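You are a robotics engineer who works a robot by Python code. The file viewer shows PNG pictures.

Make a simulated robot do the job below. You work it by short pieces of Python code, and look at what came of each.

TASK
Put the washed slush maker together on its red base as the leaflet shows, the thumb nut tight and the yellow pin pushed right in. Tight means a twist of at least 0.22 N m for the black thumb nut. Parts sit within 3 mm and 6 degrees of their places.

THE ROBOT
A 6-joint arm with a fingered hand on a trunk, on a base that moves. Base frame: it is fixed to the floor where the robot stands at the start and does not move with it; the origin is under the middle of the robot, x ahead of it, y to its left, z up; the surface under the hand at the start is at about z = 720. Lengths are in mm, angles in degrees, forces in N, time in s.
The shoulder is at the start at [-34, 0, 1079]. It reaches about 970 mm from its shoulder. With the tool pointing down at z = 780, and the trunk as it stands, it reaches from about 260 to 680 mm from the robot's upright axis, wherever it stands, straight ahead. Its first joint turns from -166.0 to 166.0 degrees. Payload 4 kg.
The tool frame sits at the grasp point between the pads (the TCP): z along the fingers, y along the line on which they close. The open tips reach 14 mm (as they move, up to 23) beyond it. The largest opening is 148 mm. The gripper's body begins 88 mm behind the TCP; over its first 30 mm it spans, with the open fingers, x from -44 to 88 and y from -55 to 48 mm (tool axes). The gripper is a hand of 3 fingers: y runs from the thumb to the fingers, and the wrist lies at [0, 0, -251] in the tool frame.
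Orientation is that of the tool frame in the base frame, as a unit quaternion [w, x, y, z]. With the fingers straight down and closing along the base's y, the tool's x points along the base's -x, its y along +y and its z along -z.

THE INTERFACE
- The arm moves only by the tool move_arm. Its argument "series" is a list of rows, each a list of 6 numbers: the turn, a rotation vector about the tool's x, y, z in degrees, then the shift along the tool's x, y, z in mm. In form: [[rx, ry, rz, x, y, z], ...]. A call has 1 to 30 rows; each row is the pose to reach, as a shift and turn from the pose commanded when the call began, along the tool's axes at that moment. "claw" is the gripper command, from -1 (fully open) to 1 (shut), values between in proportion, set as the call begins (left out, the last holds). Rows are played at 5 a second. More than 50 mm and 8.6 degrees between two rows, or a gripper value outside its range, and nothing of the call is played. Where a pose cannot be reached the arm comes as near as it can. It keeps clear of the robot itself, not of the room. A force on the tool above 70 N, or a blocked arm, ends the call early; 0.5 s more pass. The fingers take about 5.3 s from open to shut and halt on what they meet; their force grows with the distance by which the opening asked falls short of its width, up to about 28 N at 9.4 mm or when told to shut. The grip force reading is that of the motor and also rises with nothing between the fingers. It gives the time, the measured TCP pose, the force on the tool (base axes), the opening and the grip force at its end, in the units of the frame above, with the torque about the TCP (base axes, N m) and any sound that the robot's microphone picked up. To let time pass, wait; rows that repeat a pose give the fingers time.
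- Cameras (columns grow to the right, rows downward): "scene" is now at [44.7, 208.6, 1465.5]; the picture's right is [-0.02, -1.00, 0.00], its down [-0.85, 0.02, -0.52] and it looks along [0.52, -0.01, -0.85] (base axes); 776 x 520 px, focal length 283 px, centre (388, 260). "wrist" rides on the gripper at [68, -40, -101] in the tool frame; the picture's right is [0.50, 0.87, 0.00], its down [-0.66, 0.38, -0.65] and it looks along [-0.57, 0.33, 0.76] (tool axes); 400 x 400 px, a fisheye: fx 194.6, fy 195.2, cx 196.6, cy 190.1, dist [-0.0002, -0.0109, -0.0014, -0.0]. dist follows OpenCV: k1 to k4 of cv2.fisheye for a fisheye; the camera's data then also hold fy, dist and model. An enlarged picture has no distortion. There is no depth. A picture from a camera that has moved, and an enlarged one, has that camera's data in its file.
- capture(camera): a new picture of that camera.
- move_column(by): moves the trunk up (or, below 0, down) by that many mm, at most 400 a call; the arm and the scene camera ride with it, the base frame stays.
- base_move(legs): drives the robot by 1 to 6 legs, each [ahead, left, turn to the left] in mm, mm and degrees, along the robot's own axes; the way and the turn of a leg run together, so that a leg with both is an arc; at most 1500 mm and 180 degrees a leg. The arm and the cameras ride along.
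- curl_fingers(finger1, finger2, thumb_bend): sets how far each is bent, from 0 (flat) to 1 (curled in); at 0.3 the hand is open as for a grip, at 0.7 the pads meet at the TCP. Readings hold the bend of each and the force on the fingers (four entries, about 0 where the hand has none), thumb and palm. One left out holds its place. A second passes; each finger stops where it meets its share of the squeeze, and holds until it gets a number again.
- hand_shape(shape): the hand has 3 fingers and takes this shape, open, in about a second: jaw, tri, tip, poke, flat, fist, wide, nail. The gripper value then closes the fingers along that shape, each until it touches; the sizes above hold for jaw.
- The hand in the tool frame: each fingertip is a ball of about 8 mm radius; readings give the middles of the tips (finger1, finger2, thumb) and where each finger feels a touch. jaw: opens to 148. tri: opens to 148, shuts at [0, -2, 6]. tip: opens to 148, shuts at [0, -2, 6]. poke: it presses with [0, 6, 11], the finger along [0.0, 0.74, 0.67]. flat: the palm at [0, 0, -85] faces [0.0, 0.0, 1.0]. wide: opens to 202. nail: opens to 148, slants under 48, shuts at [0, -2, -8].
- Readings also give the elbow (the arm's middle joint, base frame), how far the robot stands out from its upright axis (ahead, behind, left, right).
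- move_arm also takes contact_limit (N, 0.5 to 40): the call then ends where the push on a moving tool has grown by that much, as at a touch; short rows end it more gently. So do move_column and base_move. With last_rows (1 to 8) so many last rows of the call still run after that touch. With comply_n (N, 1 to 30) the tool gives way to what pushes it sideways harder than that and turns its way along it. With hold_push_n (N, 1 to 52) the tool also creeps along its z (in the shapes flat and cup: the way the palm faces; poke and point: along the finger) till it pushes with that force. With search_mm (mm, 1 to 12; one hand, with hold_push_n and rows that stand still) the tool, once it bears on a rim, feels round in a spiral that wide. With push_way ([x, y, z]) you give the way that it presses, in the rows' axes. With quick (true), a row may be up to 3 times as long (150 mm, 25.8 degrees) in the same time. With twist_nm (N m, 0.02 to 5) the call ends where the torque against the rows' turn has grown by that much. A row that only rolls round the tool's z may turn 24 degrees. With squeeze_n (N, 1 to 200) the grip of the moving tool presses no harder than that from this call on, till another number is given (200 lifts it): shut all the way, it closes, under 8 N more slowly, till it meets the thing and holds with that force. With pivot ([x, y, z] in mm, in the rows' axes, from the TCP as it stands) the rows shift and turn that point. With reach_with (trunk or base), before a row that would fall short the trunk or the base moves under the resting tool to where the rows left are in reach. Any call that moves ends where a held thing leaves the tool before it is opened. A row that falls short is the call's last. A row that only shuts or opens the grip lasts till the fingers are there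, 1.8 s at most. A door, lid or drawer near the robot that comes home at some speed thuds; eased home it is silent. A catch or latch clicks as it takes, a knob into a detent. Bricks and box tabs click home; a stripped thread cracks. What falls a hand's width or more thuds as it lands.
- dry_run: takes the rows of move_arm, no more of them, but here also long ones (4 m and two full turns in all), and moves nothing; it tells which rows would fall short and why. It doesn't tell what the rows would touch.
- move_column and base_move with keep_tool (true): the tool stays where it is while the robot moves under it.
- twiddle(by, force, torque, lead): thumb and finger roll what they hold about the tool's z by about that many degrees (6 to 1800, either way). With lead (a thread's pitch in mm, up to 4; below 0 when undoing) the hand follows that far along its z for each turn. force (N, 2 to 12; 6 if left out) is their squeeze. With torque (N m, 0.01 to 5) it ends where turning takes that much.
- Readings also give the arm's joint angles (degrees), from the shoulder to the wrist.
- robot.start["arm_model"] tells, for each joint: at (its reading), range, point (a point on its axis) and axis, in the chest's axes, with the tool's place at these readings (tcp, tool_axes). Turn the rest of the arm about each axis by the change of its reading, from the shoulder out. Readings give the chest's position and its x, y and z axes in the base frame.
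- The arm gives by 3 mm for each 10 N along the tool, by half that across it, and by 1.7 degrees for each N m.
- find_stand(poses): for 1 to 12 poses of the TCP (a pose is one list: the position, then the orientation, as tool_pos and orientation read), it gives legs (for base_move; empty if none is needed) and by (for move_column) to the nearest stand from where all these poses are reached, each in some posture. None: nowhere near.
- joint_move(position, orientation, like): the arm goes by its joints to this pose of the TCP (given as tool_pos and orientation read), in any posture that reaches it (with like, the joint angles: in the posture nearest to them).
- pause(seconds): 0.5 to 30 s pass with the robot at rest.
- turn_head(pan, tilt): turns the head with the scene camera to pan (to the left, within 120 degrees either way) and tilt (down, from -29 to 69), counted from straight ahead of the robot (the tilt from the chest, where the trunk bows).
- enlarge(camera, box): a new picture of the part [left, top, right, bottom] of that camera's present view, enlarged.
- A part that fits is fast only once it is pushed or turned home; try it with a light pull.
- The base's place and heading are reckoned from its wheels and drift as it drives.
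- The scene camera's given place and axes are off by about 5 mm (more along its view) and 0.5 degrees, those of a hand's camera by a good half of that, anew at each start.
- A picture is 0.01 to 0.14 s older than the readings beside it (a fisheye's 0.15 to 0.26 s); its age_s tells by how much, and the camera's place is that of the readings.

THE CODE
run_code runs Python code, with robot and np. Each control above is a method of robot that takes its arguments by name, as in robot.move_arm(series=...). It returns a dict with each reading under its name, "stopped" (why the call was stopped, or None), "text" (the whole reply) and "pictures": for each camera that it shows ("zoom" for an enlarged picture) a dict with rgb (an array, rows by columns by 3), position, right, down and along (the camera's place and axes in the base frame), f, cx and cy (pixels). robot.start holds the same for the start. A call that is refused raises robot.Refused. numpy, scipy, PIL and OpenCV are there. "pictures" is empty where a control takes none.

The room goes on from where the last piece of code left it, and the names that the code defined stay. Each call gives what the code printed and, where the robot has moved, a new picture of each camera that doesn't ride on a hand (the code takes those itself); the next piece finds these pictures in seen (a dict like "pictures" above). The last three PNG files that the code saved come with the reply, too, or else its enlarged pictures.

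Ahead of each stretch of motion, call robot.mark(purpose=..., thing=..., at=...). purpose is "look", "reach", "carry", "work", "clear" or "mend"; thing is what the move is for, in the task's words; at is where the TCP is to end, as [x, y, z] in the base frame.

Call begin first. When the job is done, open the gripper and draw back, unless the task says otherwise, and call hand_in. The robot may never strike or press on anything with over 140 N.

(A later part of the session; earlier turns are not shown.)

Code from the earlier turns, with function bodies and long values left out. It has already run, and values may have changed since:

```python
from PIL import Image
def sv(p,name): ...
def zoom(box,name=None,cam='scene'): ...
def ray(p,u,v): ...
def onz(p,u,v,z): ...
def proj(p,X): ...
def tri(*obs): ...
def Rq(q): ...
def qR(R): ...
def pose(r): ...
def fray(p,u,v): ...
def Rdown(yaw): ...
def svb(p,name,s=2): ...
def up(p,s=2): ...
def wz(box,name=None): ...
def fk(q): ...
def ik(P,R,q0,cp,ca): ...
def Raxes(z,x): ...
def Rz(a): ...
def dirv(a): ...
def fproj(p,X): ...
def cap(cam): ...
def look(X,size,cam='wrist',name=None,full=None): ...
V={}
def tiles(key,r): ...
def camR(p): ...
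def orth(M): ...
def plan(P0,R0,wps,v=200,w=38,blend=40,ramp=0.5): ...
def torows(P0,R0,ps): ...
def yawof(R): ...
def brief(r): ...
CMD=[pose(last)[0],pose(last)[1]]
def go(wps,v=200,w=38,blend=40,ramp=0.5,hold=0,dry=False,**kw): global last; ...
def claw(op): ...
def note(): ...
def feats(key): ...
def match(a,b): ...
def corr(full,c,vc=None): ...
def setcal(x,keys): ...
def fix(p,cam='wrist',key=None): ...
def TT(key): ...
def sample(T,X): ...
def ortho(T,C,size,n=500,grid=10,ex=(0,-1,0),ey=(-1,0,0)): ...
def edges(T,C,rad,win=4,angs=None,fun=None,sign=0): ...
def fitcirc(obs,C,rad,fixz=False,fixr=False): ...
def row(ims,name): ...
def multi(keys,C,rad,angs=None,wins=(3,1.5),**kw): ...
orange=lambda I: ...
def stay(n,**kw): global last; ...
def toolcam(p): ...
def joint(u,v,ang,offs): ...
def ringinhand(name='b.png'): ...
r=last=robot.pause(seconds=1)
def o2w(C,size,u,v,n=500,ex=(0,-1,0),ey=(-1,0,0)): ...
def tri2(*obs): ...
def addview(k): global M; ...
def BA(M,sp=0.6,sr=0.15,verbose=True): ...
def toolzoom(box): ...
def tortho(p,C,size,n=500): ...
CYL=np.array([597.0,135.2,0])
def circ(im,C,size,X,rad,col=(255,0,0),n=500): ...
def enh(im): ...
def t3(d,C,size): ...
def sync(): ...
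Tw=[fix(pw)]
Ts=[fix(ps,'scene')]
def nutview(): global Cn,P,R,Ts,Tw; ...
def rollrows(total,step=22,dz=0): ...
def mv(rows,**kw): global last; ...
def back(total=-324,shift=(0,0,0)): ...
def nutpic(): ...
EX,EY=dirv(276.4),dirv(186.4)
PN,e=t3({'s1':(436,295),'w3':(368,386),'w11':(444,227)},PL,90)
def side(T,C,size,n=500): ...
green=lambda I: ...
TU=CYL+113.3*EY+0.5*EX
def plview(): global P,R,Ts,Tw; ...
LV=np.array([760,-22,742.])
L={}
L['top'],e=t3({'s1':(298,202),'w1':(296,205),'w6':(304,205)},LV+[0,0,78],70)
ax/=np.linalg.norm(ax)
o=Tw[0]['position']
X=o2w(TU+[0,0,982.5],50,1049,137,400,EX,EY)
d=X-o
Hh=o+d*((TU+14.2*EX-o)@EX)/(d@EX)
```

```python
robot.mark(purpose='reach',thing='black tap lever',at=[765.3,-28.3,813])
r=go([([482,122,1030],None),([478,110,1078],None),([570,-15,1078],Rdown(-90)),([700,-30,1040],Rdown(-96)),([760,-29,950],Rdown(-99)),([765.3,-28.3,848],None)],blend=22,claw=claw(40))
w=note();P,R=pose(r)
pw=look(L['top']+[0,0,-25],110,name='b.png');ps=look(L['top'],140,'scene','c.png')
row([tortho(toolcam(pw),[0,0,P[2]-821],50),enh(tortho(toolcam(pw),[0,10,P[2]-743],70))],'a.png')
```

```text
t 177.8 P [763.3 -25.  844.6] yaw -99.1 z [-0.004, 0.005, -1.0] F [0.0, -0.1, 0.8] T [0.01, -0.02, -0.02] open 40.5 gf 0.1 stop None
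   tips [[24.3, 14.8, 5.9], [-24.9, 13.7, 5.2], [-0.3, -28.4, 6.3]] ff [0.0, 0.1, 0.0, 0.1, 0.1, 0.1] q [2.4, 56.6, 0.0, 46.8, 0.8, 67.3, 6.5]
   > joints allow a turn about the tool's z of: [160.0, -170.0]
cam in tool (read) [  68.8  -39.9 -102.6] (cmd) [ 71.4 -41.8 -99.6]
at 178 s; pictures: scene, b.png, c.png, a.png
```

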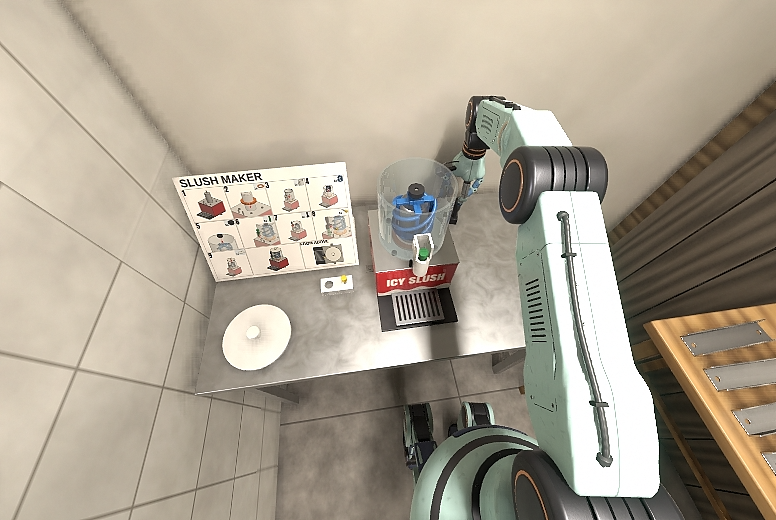

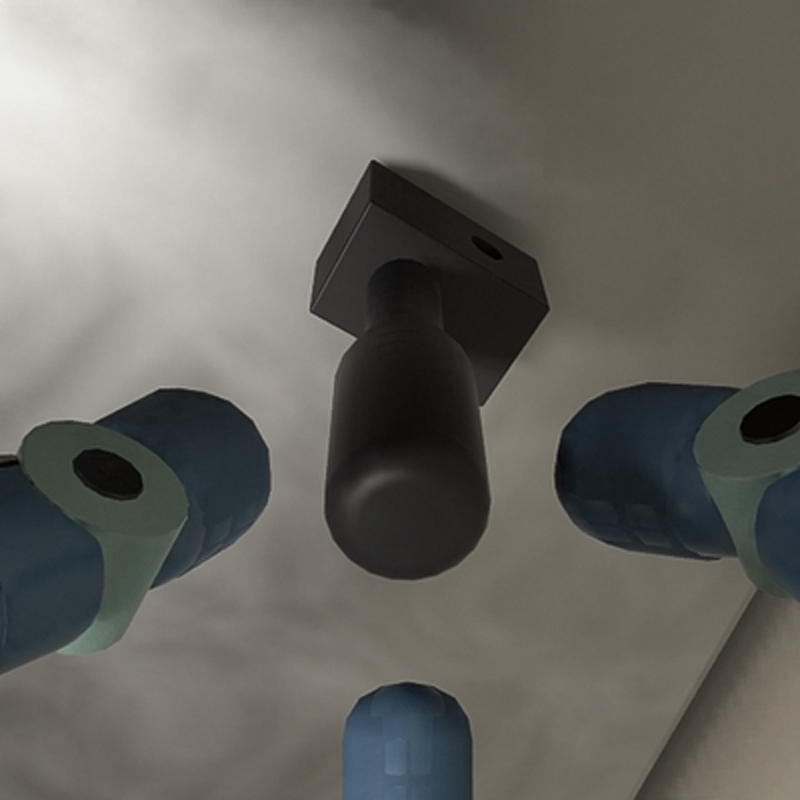

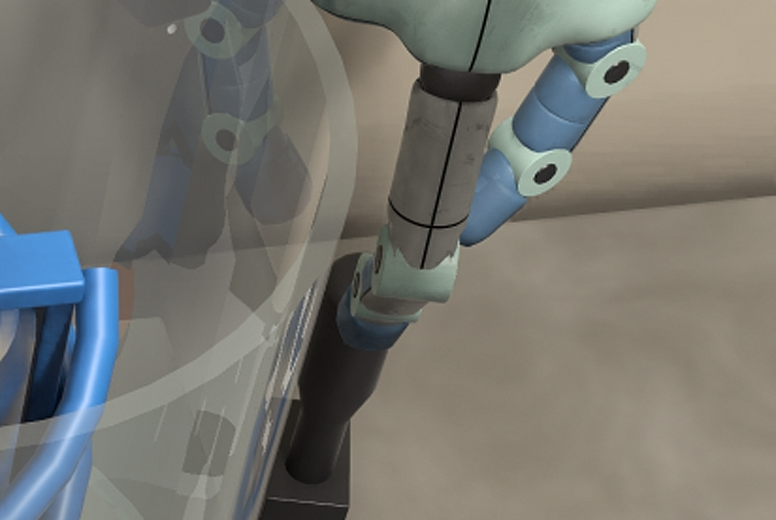

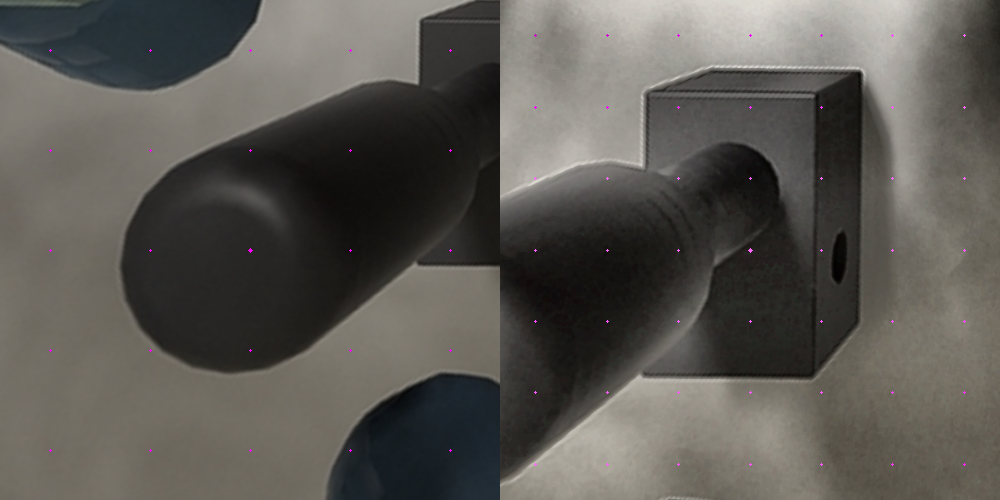

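```python
T1=CMD[0]+R@[-2.9,2.0,31.6]
r=go([([T1[0],T1[1],T1[2]+22],None),(T1,None)],v=45,blend=5,ramp=0.3,claw=claw(33))
LB=[150,100,250,200]
pa=toolzoom(LB)
r=stay(1,claw=1,squeeze_n=14);pb=toolzoom(LB)
if r['opening']>10 and min(r['finger forces'][i] for i in (0,1,4))>3:
    robot.mark(purpose='carry',thing='black tap lever',at=[484.5,122.5,1052])
    r=go([(CMD[0]+[-2,0,40],None)],v=70)
pc=toolzoom(LB)
row([enh(tortho(p,[0,10,70],70)) for p in (pa,pb,pc)],'a.png');sv(pc,'b.png')
P,R=pose(last);look(P+[0,0,-40],150,'scene','c.png');
```

```text
t 179.4 P [764.5 -29.  812.9] yaw -99.1 z [-0.004, 0.005, -1.0] F [0.4, 0.0, 0.3] T [-0.01, 0.01, 0.0] open 34.0 gf 0.1 stop None
   tips [[21.4, 11.8, 5.2], [-21.6, 11.2, 6.0], [0.7, -25.0, 5.5]] ff [0.0, 0.1, 0.0, 0.1, 0.1, 0.1] q [2.7, 59.3, 0.0, 46.6, 0.9, 64.7, 6.2]
   > joints allow a turn about the tool's z of: [160.0, -170.0]
t 180.7 P [765.5 -29.2 812. ] yaw -99.1 z [-0.004, 0.005, -1.0] F [-0.2, 0.2, -0.3] T [0.01, 0.01, 0.0] open 20.4 gf 13.5 stop None
   tips [[13.7, 7.2, 4.7], [-14.2, 8.4, 5.4], [0.3, -17.1, 5.0]] ff [11.8, 11.6, 0.0, 0.1, 10.9, 0.0] q [2.7, 59.4, 0.0, 46.6, 0.9, 64.7, 6.2]
   > mean force: [0.01, -0.16, 0.14]
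   > touch: [[9.9, 4.8, 5.1], [-9.4, 5.9, 4.3], [0.1, -12.7, 4.4]]
   > joints allow a turn about the tool's z of: [160.0, -170.0]
t 182.2 P [762.2 -28.7 854. ] yaw -99.1 z [-0.004, 0.005, -1.0] F [0.1, 0.2, -0.9] T [0.01, -0.03, 0.01] open 20.4 gf 13.9 stop None
   tips [[13.7, 7.2, 4.7], [-14.2, 8.4, 5.4], [0.3, -17.1, 5.0]] ff [12.1, 11.8, 0.1, 0.1, 11.0, 0.1] q [2.7, 55.6, 0.0, 47.5, 0.9, 67.6, 6.2]
   > touch: [[9.8, 5.6, 4.6], [-10.0, 5.7, 4.6], [0.4, -11.8, 5.2]]
   > joints allow a turn about the tool's z of: [160.0, -170.0]
at 182 s; pictures: scene, a.png, b.png, c.png
```

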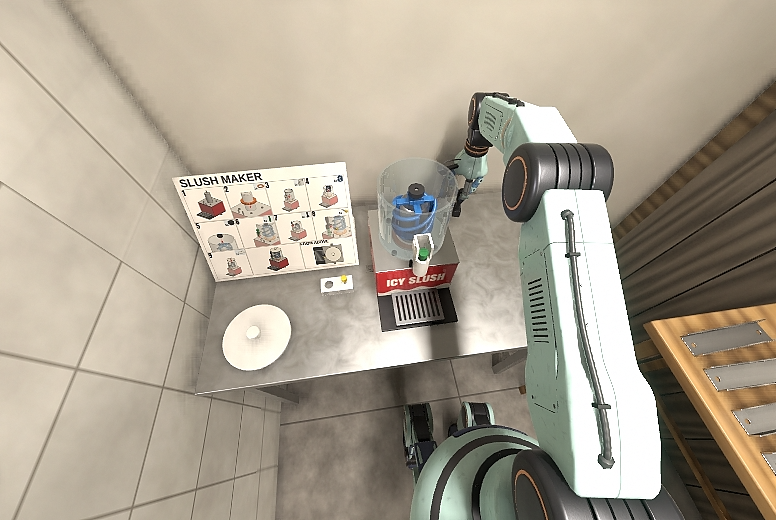

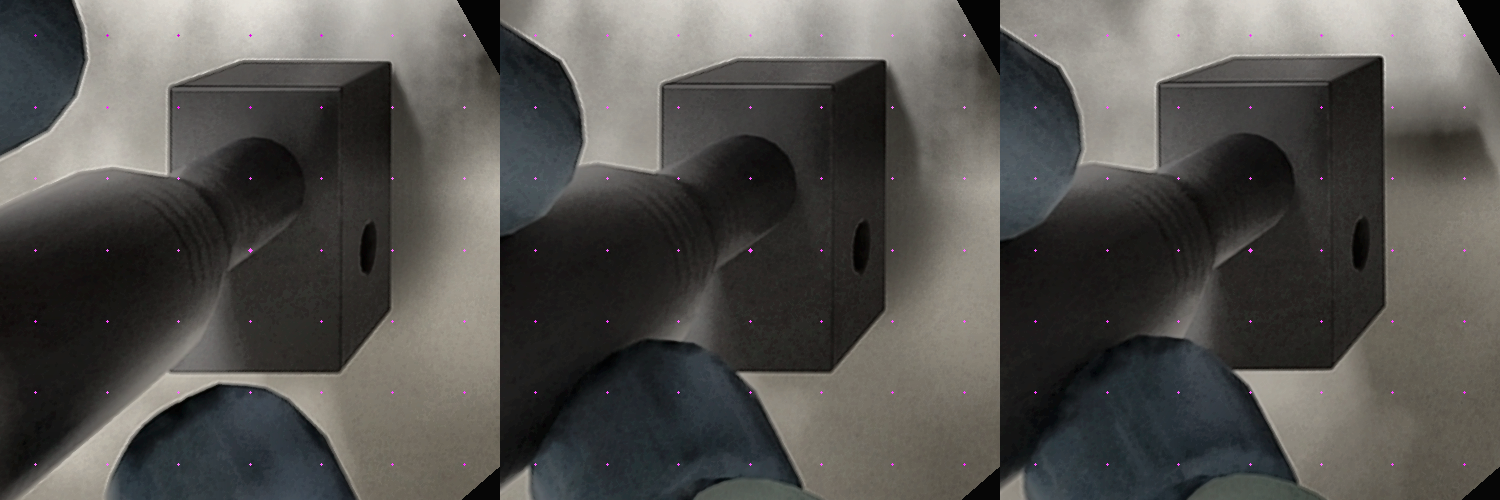

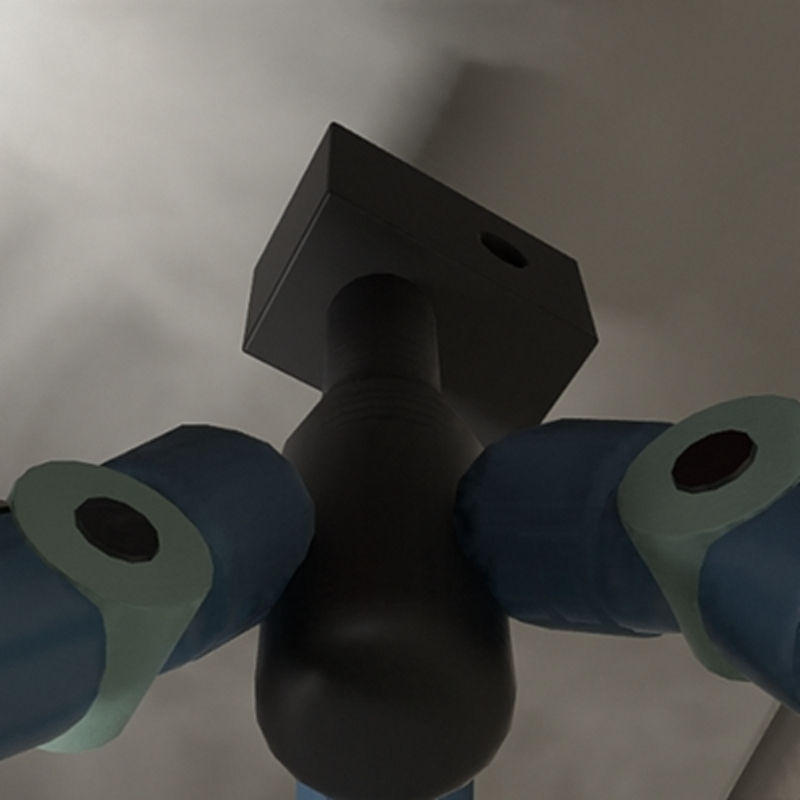

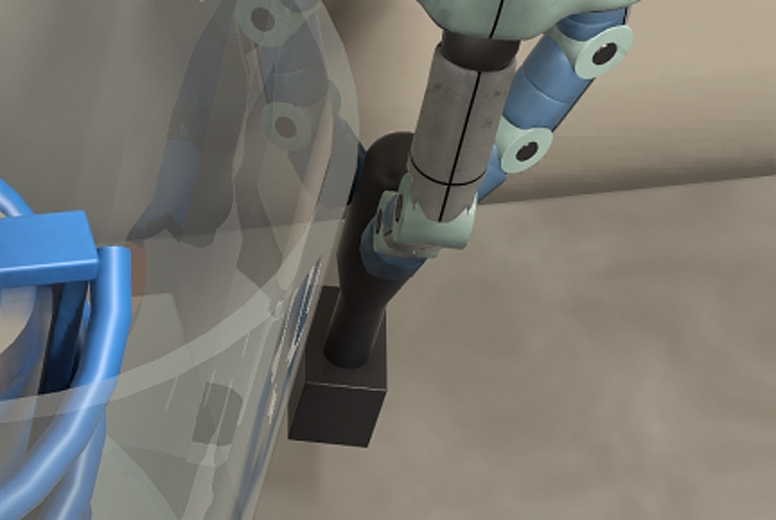

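```python
Rg=Rdown(-84.3)
r=go([([755,-30,960],None),([690,-35,1050],Rdown(-96)),([560,-28,1097],Rdown(-90)),([468,66,1097],Rg),(TU+5*EY+[0,0,1092],None)],v=170,blend=22,ramp=0.6)
def lvview():
    global Tw,Ts,P,R
    w=note();P,R=pose(last);C=TU-8*EY
    pw=look(C+[0,0,(P[2]-70+975)/2],90,name='b.png');ps=look(C+[0,0,(P[2]-70+975)/2],120,'scene','c.png')
    Tw=[fix(pw)];Ts=[fix(ps,'scene')]
    ims=[np.concatenate([enh(ortho(T,C+[0,0,z],60,500,ex=EX,ey=EY)) for z in (P[2]-70,P[2]-94,982.5)],1) for T in (Tw,Ts)]
    Image.fromarray(np.concatenate(ims,0)).save('a.png')
lvview()
```

```text
t 186.5 P [ 477.9  123.  1090.5] yaw -84.3 z [-0.003, 0.003, -1.0] F [0.1, -0.5, -0.3] T [-0.01, -0.01, 0.05] open 20.4 gf 14.5 stop None
   tips [[13.7, 7.2, 4.7], [-15.2, 7.2, 4.3], [0.3, -17.1, 5.0]] ff [11.9, 11.7, 0.1, 0.0, 11.4, 0.0] q [-18.9, -1.1, 0.0, 105.5, -3.1, 66.8, 14.3]
   > touch: [[9.4, 4.9, 4.8], [-10.0, 5.8, 5.3], [-0.1, -12.4, 5.1]]
   > joints allow a turn about the tool's z of: [150.0, -180.0]
cam in tool (read) [  70.6  -39.5 -100.7] (cmd) [ 72.  -40.6 -99.5]
at 186 s; pictures: scene, b.png, c.png, a.png
```

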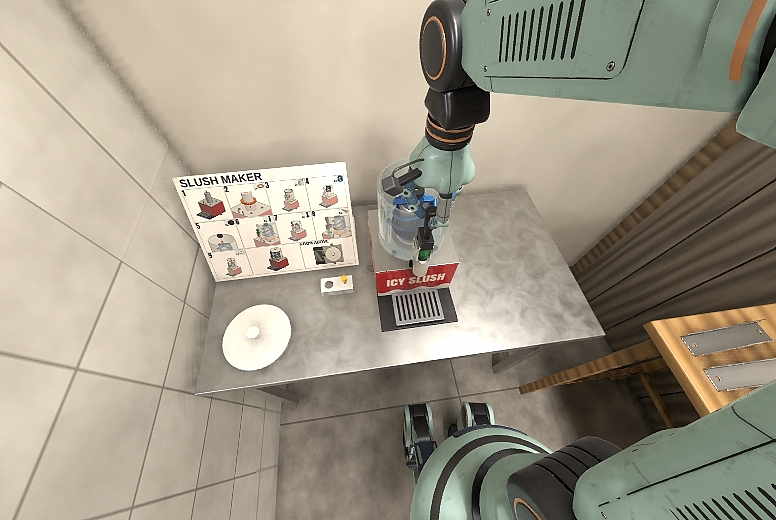

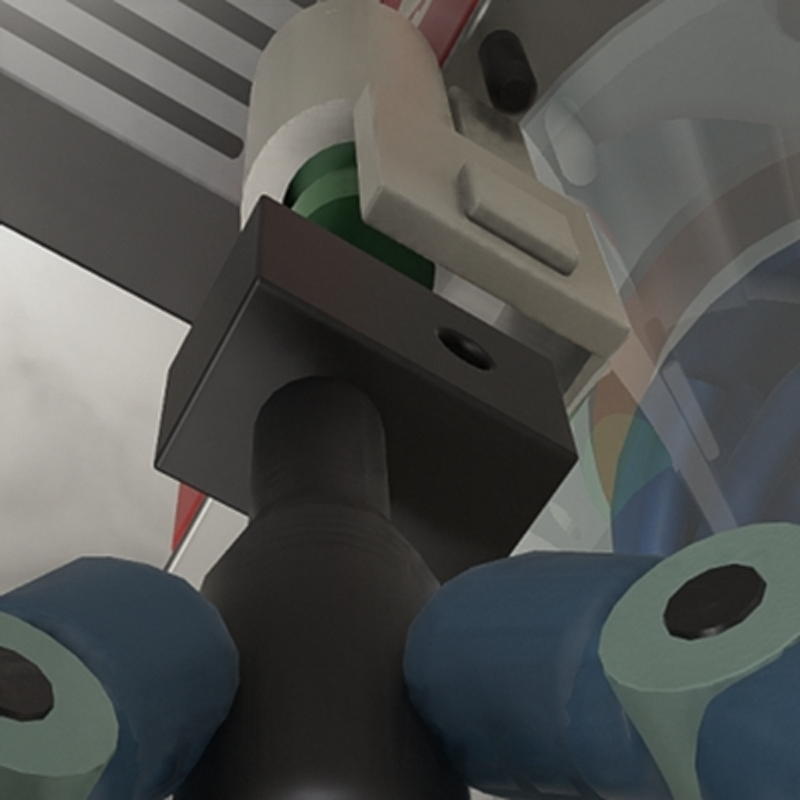

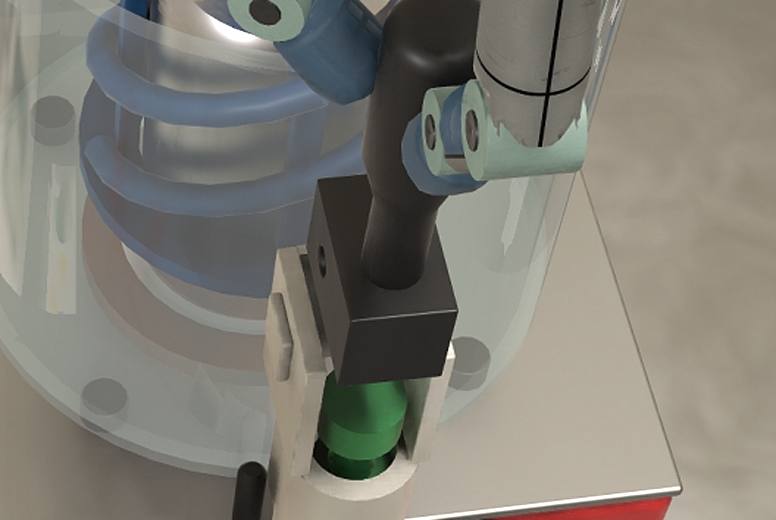

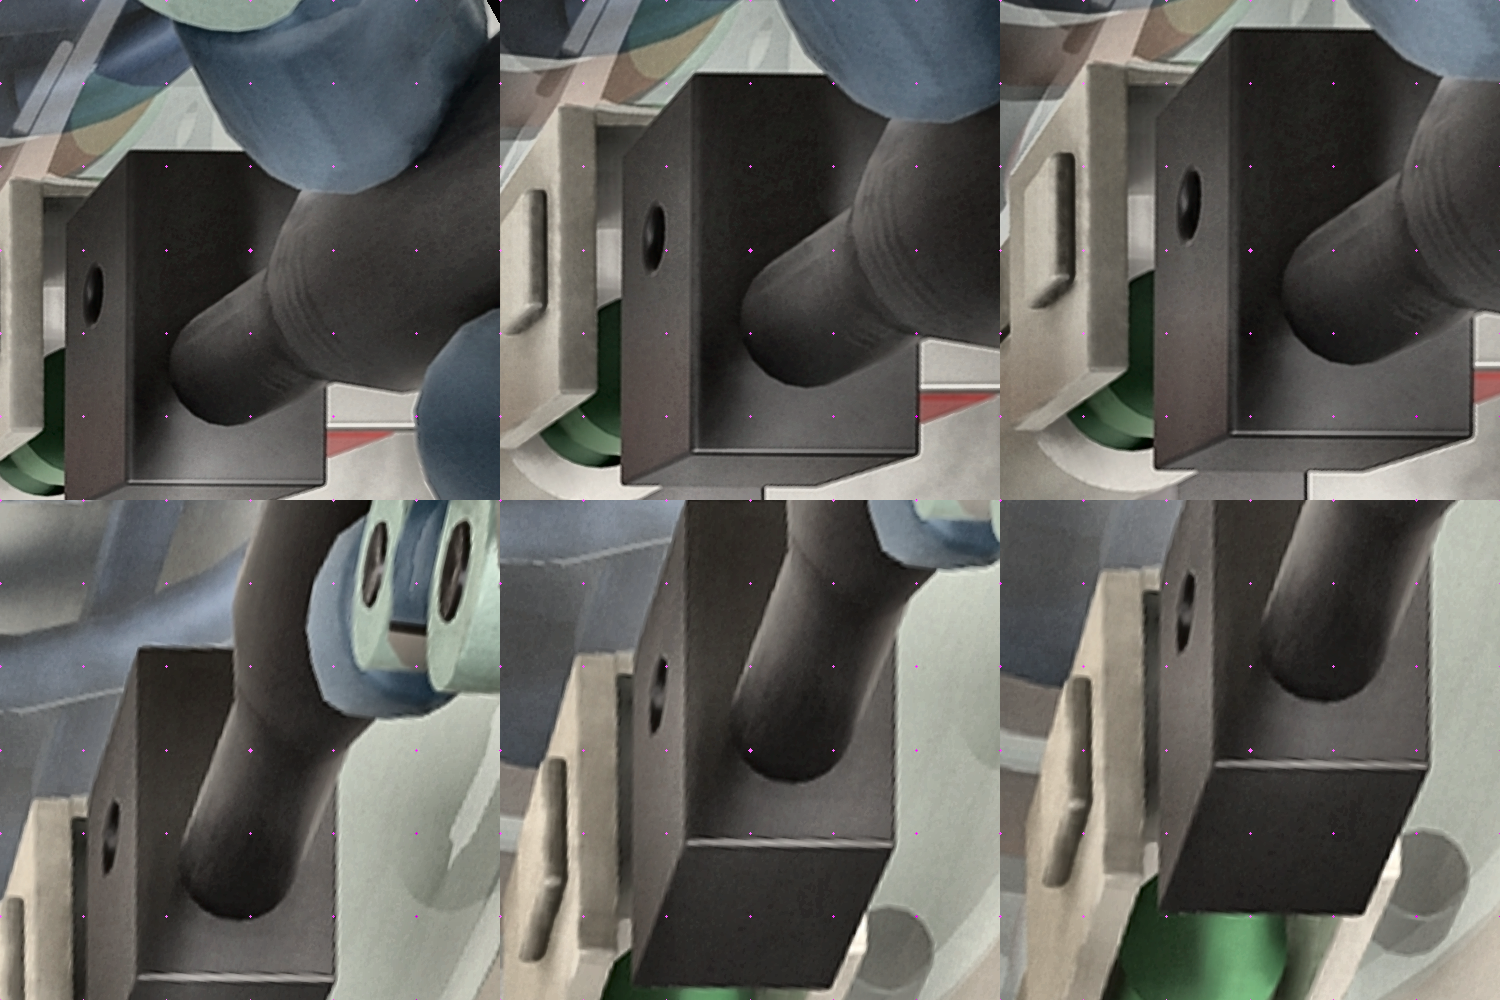

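```python
r=go([(CMD[0]+2.2*EX-5.0*EY+[0,0,-11],None)],v=25,ramp=0.2)
lvview()
```

```text
t 187.7 P [ 483.9  121.3 1079.8] yaw -84.3 z [-0.004, 0.004, -1.0] F [-0.8, 0.1, -0.9] T [0.01, 0.0, 0.05] open 20.4 gf 14.0 stop None
   tips [[13.7, 7.2, 4.7], [-15.2, 7.2, 4.3], [0.3, -17.1, 5.0]] ff [12.0, 11.8, 0.0, 0.0, 11.5, 0.1] q [-18.2, 0.2, 0.0, 105.7, -2.9, 65.2, 13.7]
   > touch: [[8.8, 5.0, 4.9], [-9.2, 5.7, 4.6], [0.7, -11.8, 4.6]]
   > joints allow a turn about the tool's z of: [150.0, -180.0]
cam in tool (read) [  68.6  -40.  -100.9] (cmd) [  69.6  -40.2 -100.2]
at 188 s; pictures: scene, b.png, c.png, a.png
```

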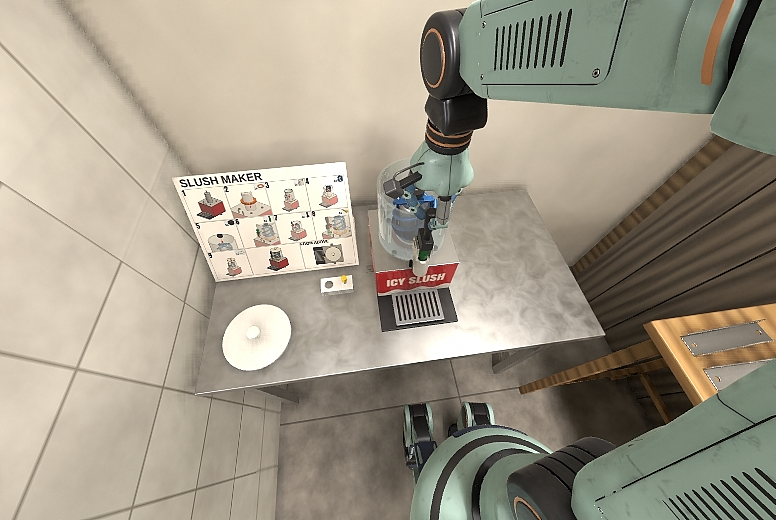

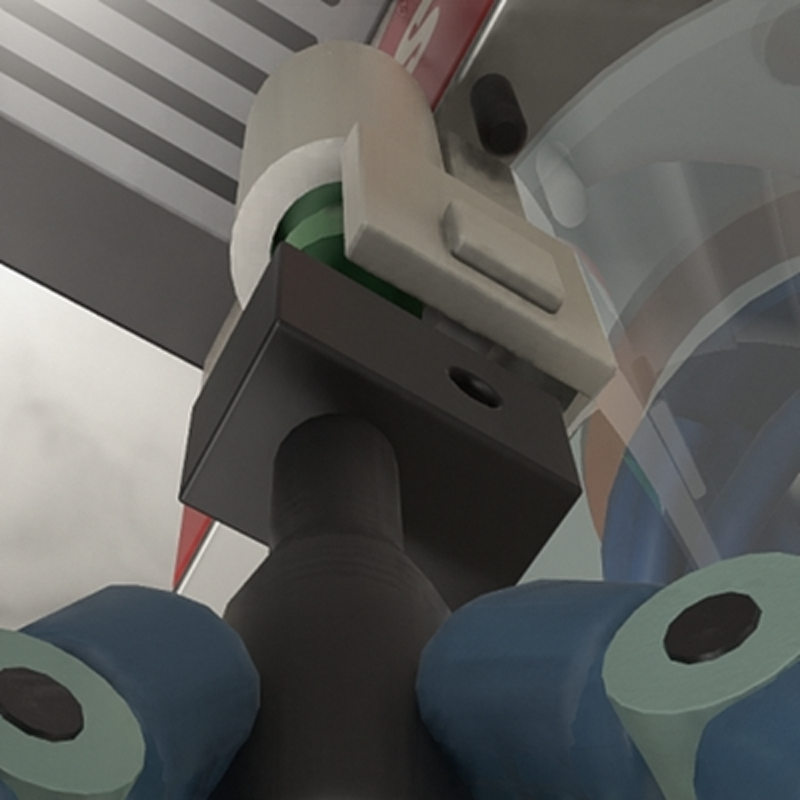

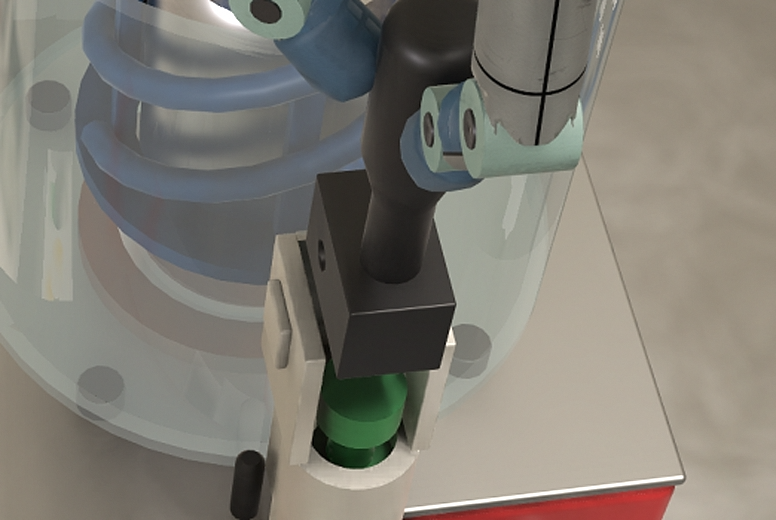

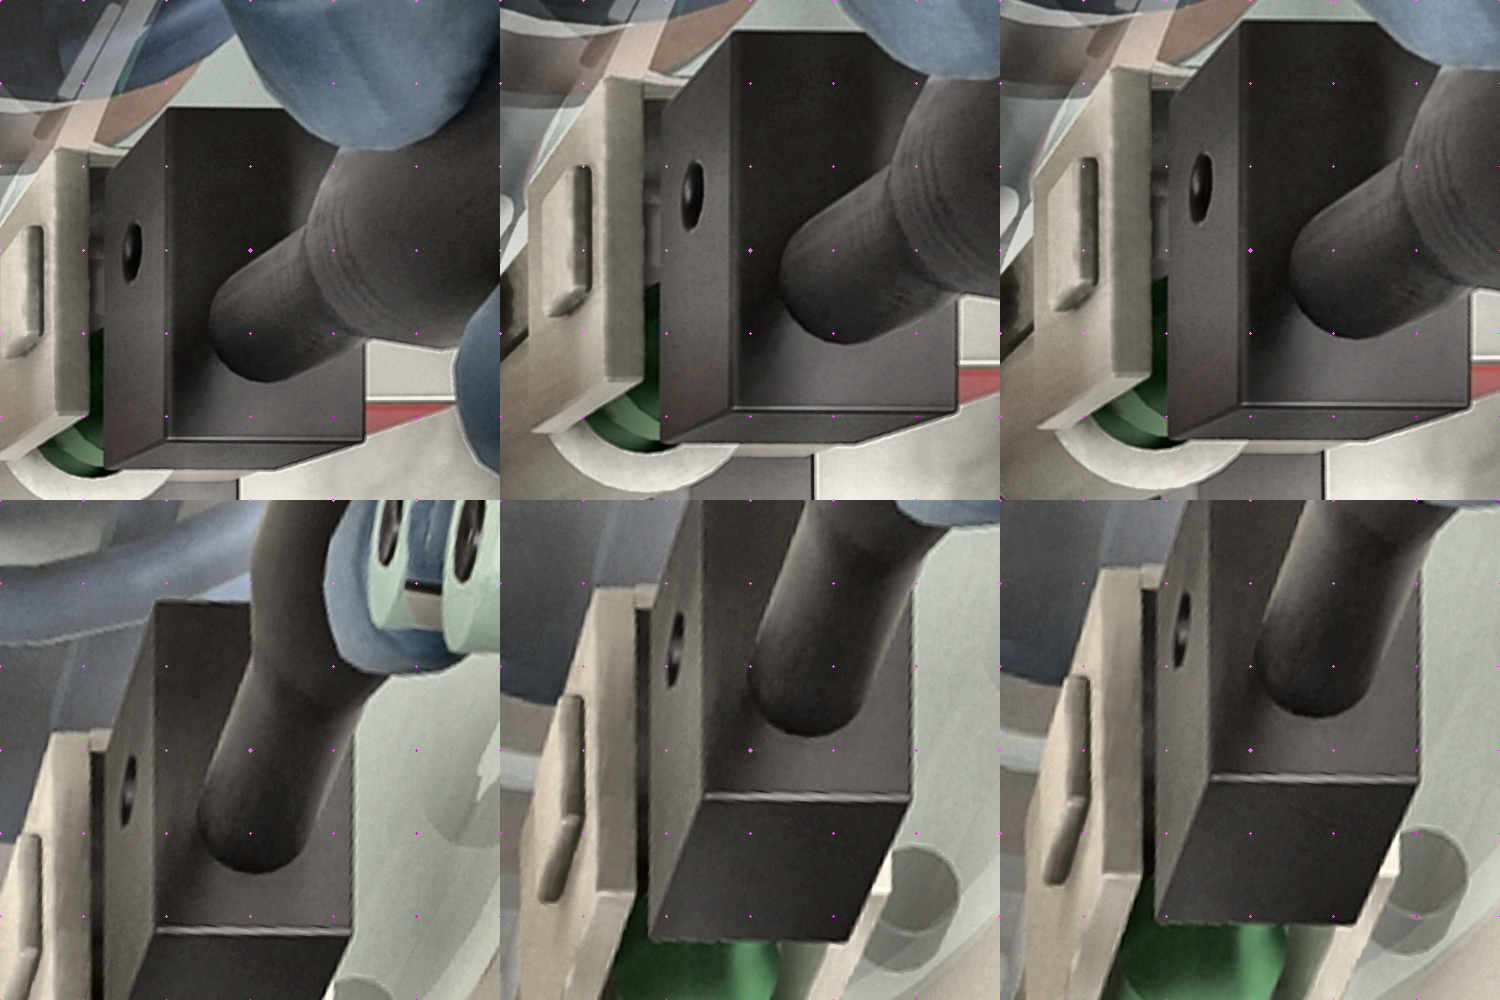

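```python
T1=CMD[0].copy();RC=CMD[1].copy()
r=go([(T1+[0,0,-8],None),(T1-1.6*EY+[0,0,-18],None),(T1-1.6*EY+[0,0,-25],None)],v=15,blend=2,ramp=0.2,contact_limit=3)
lvview()
```

```text
t 190.1 P [ 484.9  122.  1055. ] yaw -84.3 z [-0.004, 0.004, -1.0] F [0.1, 0.8, -0.1] T [0.02, -0.05, -0.03] open 20.4 gf 13.6 stop None
   tips [[13.7, 7.2, 4.7], [-15.2, 7.2, 4.3], [0.3, -17.1, 5.0]] ff [11.8, 11.7, 0.1, 0.1, 11.4, 0.1] q [-17.9, 1.8, 0.0, 108.2, -3.0, 61.2, 13.6]
   > touch: [[8.6, 5.0, 4.8], [-9.7, 6.5, 5.4], [0.2, -12.0, 5.0]]
   > joints allow a turn about the tool's z of: [150.0, -180.0]
cam in tool (read) [ 67.6 -39.3 -99.8] (cmd) [ 69.3 -40.1 -99.3]
at 190 s; pictures: scene, b.png, c.png, a.png
```

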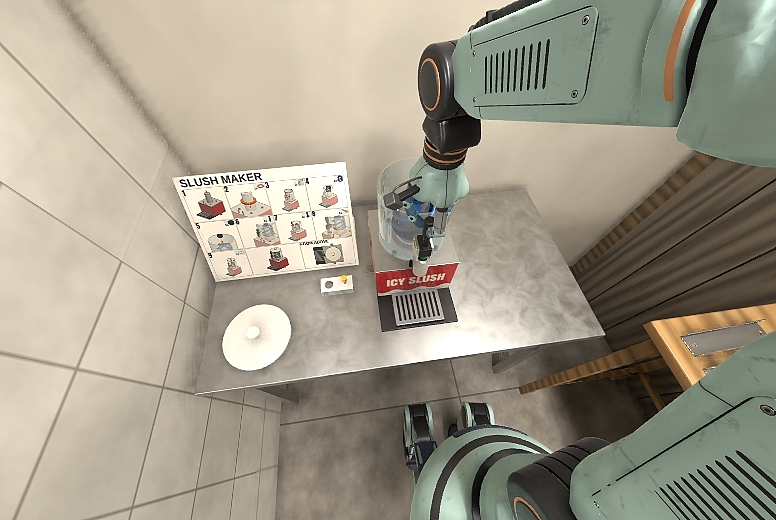

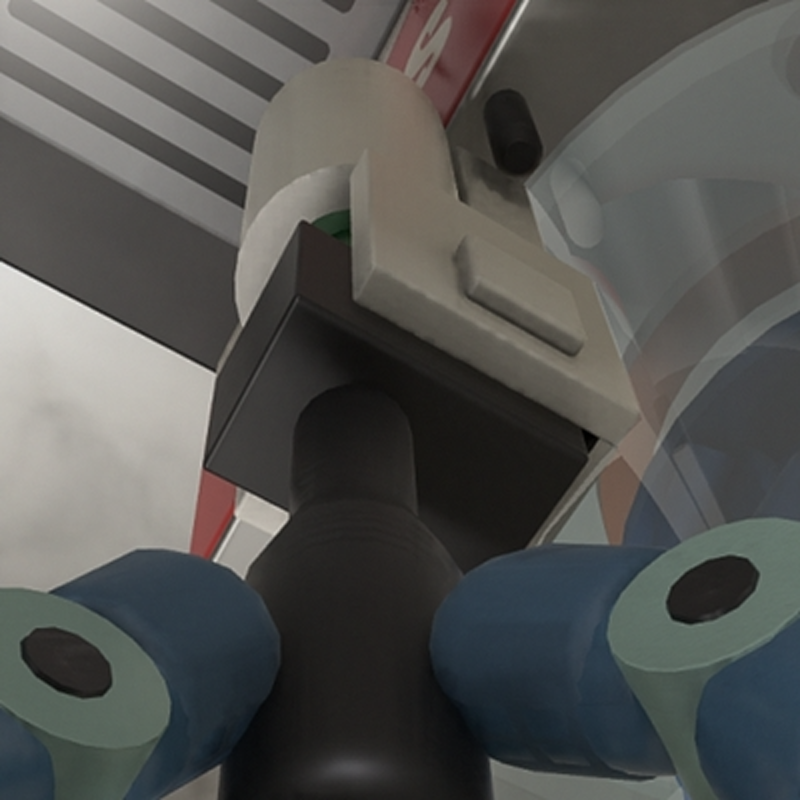

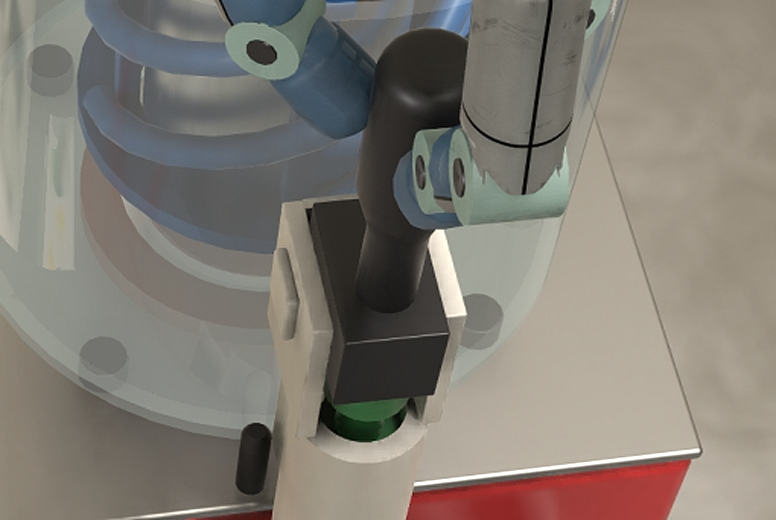

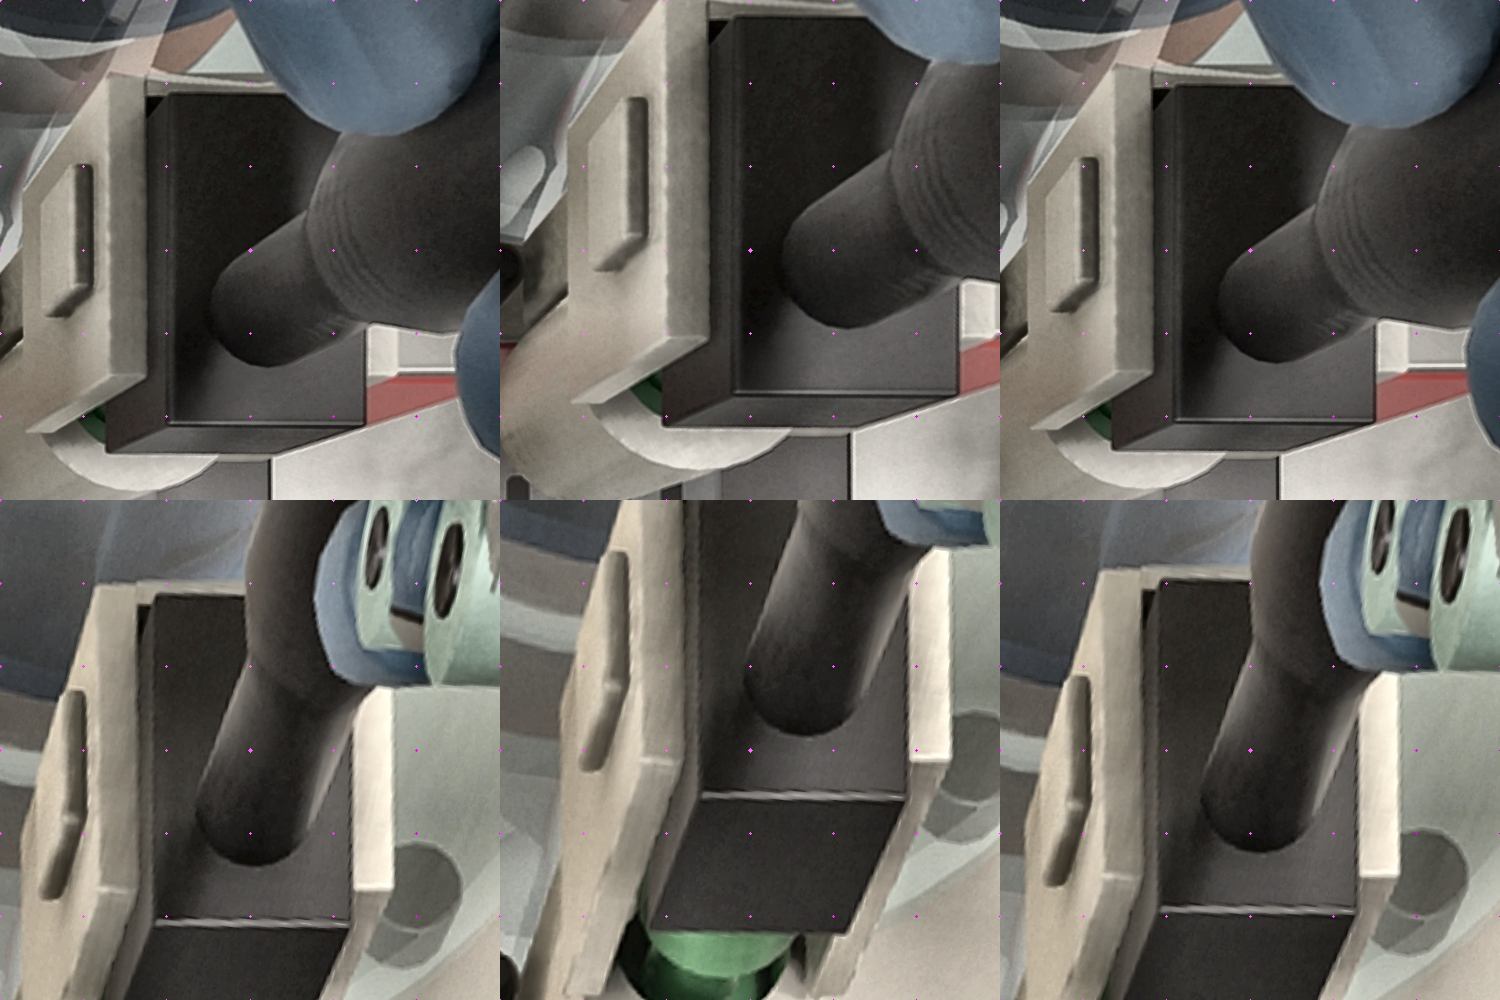

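```python
T1=CMD[0].copy()
r=go([(T1-0.3*EY+[0,0,-6],None)],v=6,ramp=0.2,contact_limit=2.5)
lvview()
```

```text
t 192.1 P [ 485.3  120.9 1050.5] yaw -84.3 z [-0.003, 0.003, -1.0] F [-1.3, -0.5, 1.0] T [0.01, 0.01, 0.02] open 20.5 gf 13.7 stop stopped in row 7: the force on the tool changed by as much as was asked; the commanded pose now lies on the row's line, as far along as the tool got
   tips [[13.7, 7.2, 4.7], [-15.2, 7.2, 4.3], [0.3, -17.1, 5.0]] ff [12.4, 12.1, 0.0, 0.0, 12.0, 0.0] q [-17.9, 2.0, 0.0, 108.5, -3.0, 60.6, 13.7]
   > touch: [[9.6, 5.6, 4.8], [-10.1, 5.3, 5.3], [-0.1, -12.5, 4.8]]
   > joints allow a turn about the tool's z of: [160.0, -180.0]
   > stopped in row 7: the force on the tool changed by as much as was asked; the commanded pose now lies on the row's line, as far along as the tool got
cam in tool (read) [  68.8  -40.8 -101. ] (cmd) [  68.8  -40.8 -101. ]
at 192 s; pictures: scene, b.png, c.png, a.png
```

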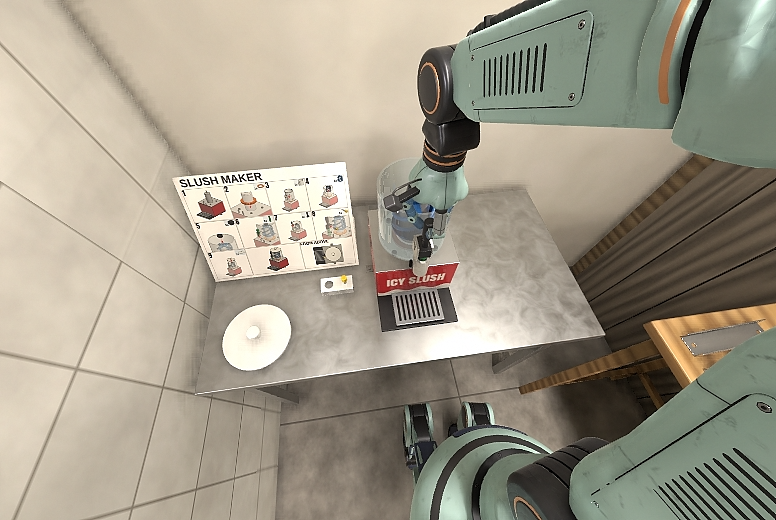

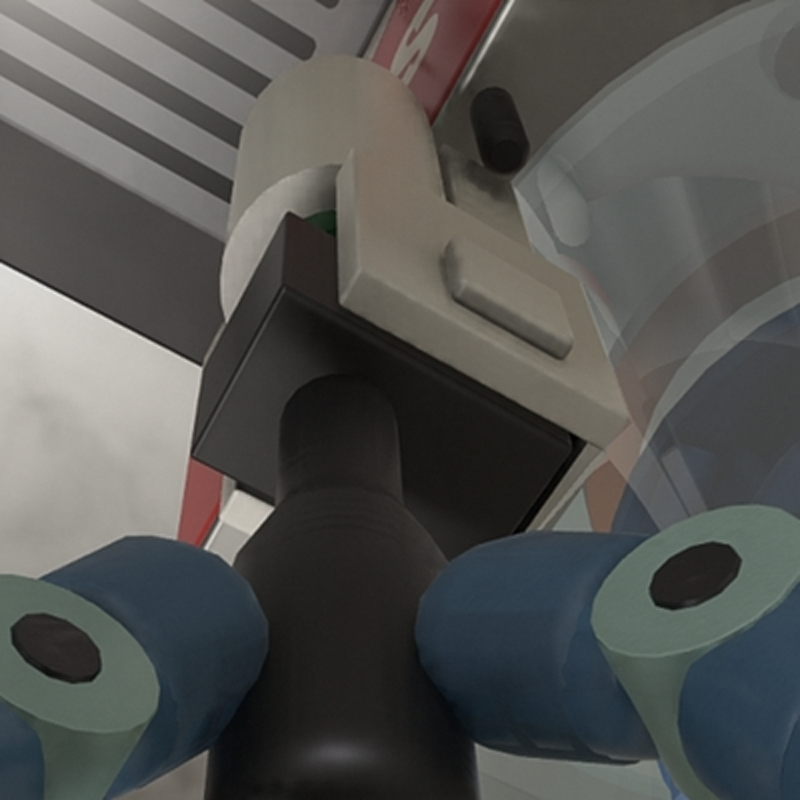

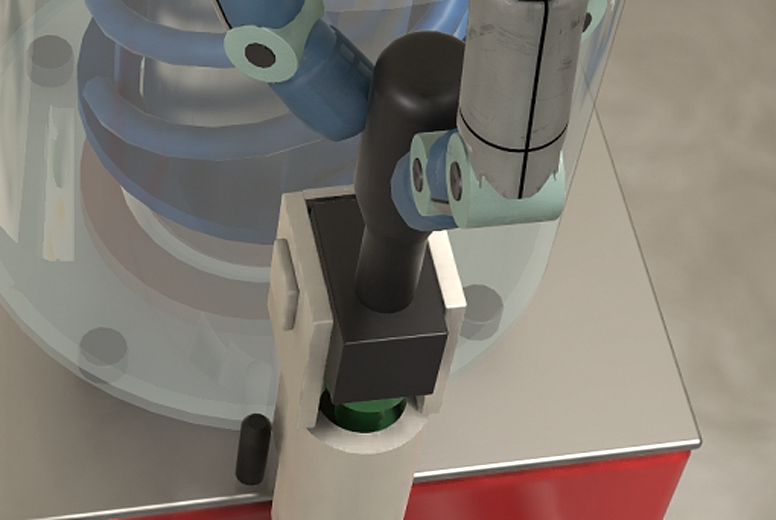

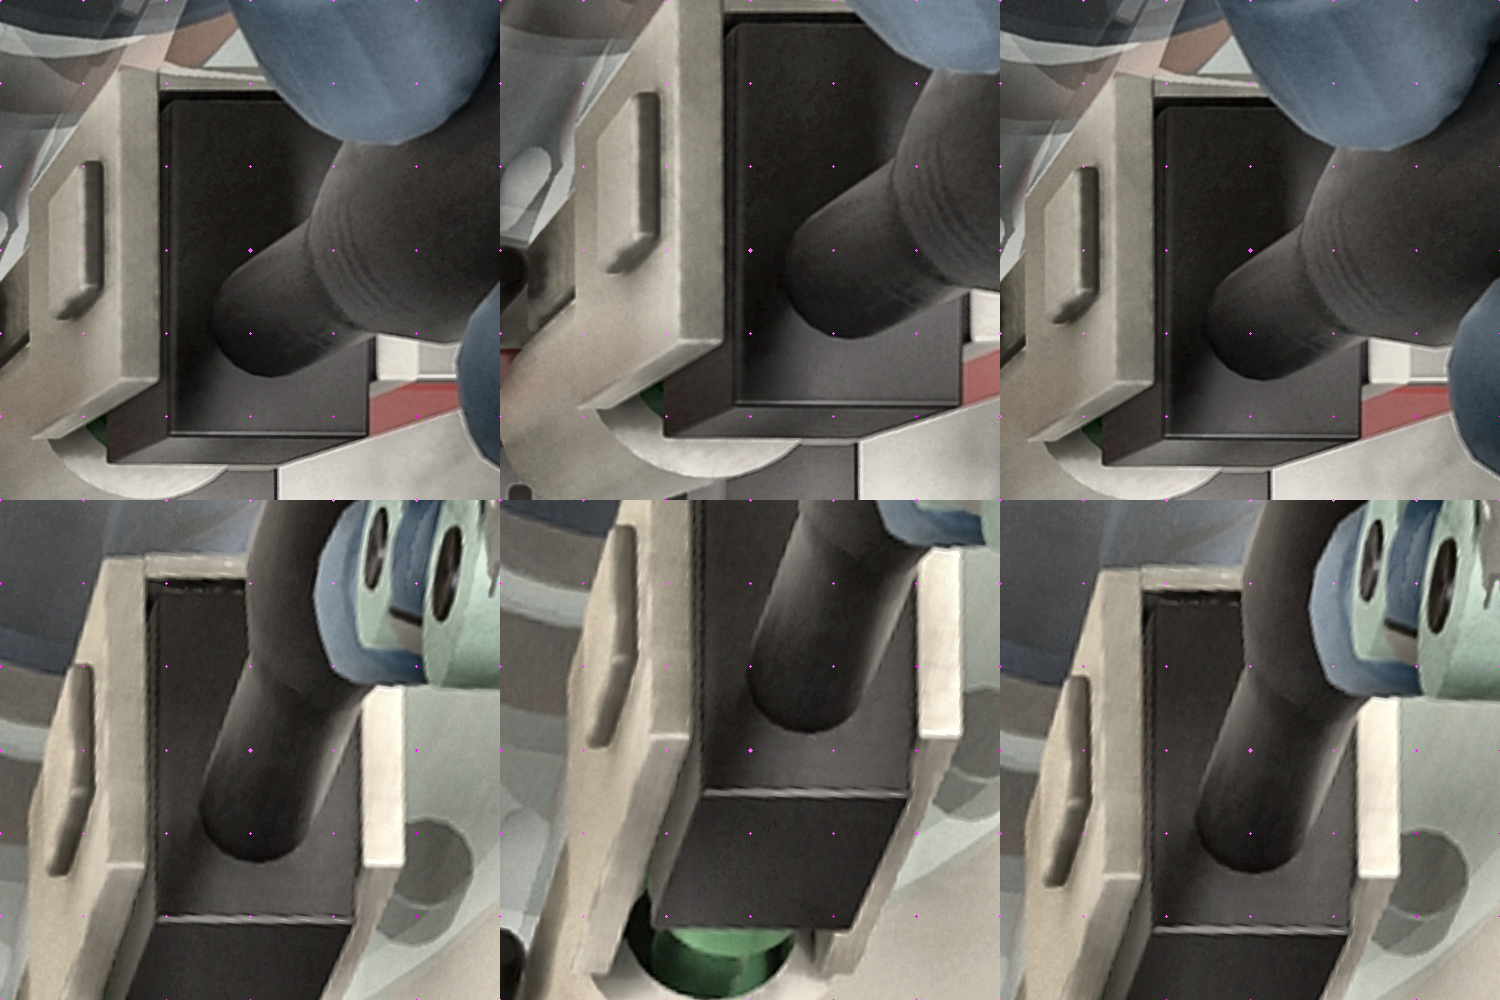

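```python
sync()
robot.mark(purpose='clear',thing='black tap lever',at=[485,121,1095])
r=stay(1,claw=claw(36))
robot.mark(purpose='reach',thing='yellow pin',at=[525.9,319.6,772])
r=go([([484,121.5,1098],None),([478,215,1092],Rdown(-83.6)),([520,318,960],None),([525.9,319.6,880],None),([525.9,319.6,798],None)],blend=15)
w=note();P,R=pose(r)
pw=look(PN,70,name='b.png');ps=look(TU+[0,0,1000],150,'scene','c.png')
row([tortho(toolcam(pw),[0,0,P[2]-PN[2]],50),tortho(toolcam(pw),[0,0,P[2]-742],50)],'a.png')
```

```text
sync [ 484.8  120.5 1050.1] [-0.003, 0.004, -1.0] -84.4
t 193.1 P [ 485.3  120.9 1050.3] yaw -84.3 z [-0.004, 0.004, -1.0] F [0.1, 0.1, 0.4] T [-0.01, -0.02, -0.01] open 37.2 gf 0.0 stop None
   tips [[23.1, 12.9, 6.2], [-21.8, 12.4, 5.9], [-0.3, -26.8, 5.4]] ff [0.0, 0.0, 0.0, 0.0, 0.0, 0.0] q [-17.9, 2.0, 0.0, 108.5, -3.0, 60.6, 13.6]
   > mean force: [-0.03, 0.12, 0.4]
   > joints allow a turn about the tool's z of: [160.0, -180.0]
t 196.6 P [526.5 322.1 797.4] yaw -83.5 z [-0.0, 0.003, -1.0] F [-0.5, -1.4, 0.1] T [0.01, 0.01, 0.03] open 37.9 gf 0.0 stop None
   tips [[23.1, 12.9, 6.2], [-23.1, 12.3, 5.9], [-0.3, -26.8, 5.4]] ff [0.0, 0.0, 0.0, 0.1, 0.0, 0.1] q [-35.3, 41.5, 0.0, 92.1, -8.6, 38.9, 35.3]
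   > joints allow a turn about the tool's z of: [130.0, -200.0]
cam in tool (read) [  67.3  -40.  -100.6] (cmd) [  69.4  -39.2 -100.2]
at 197 s; pictures: scene, b.png, c.png, a.png
```

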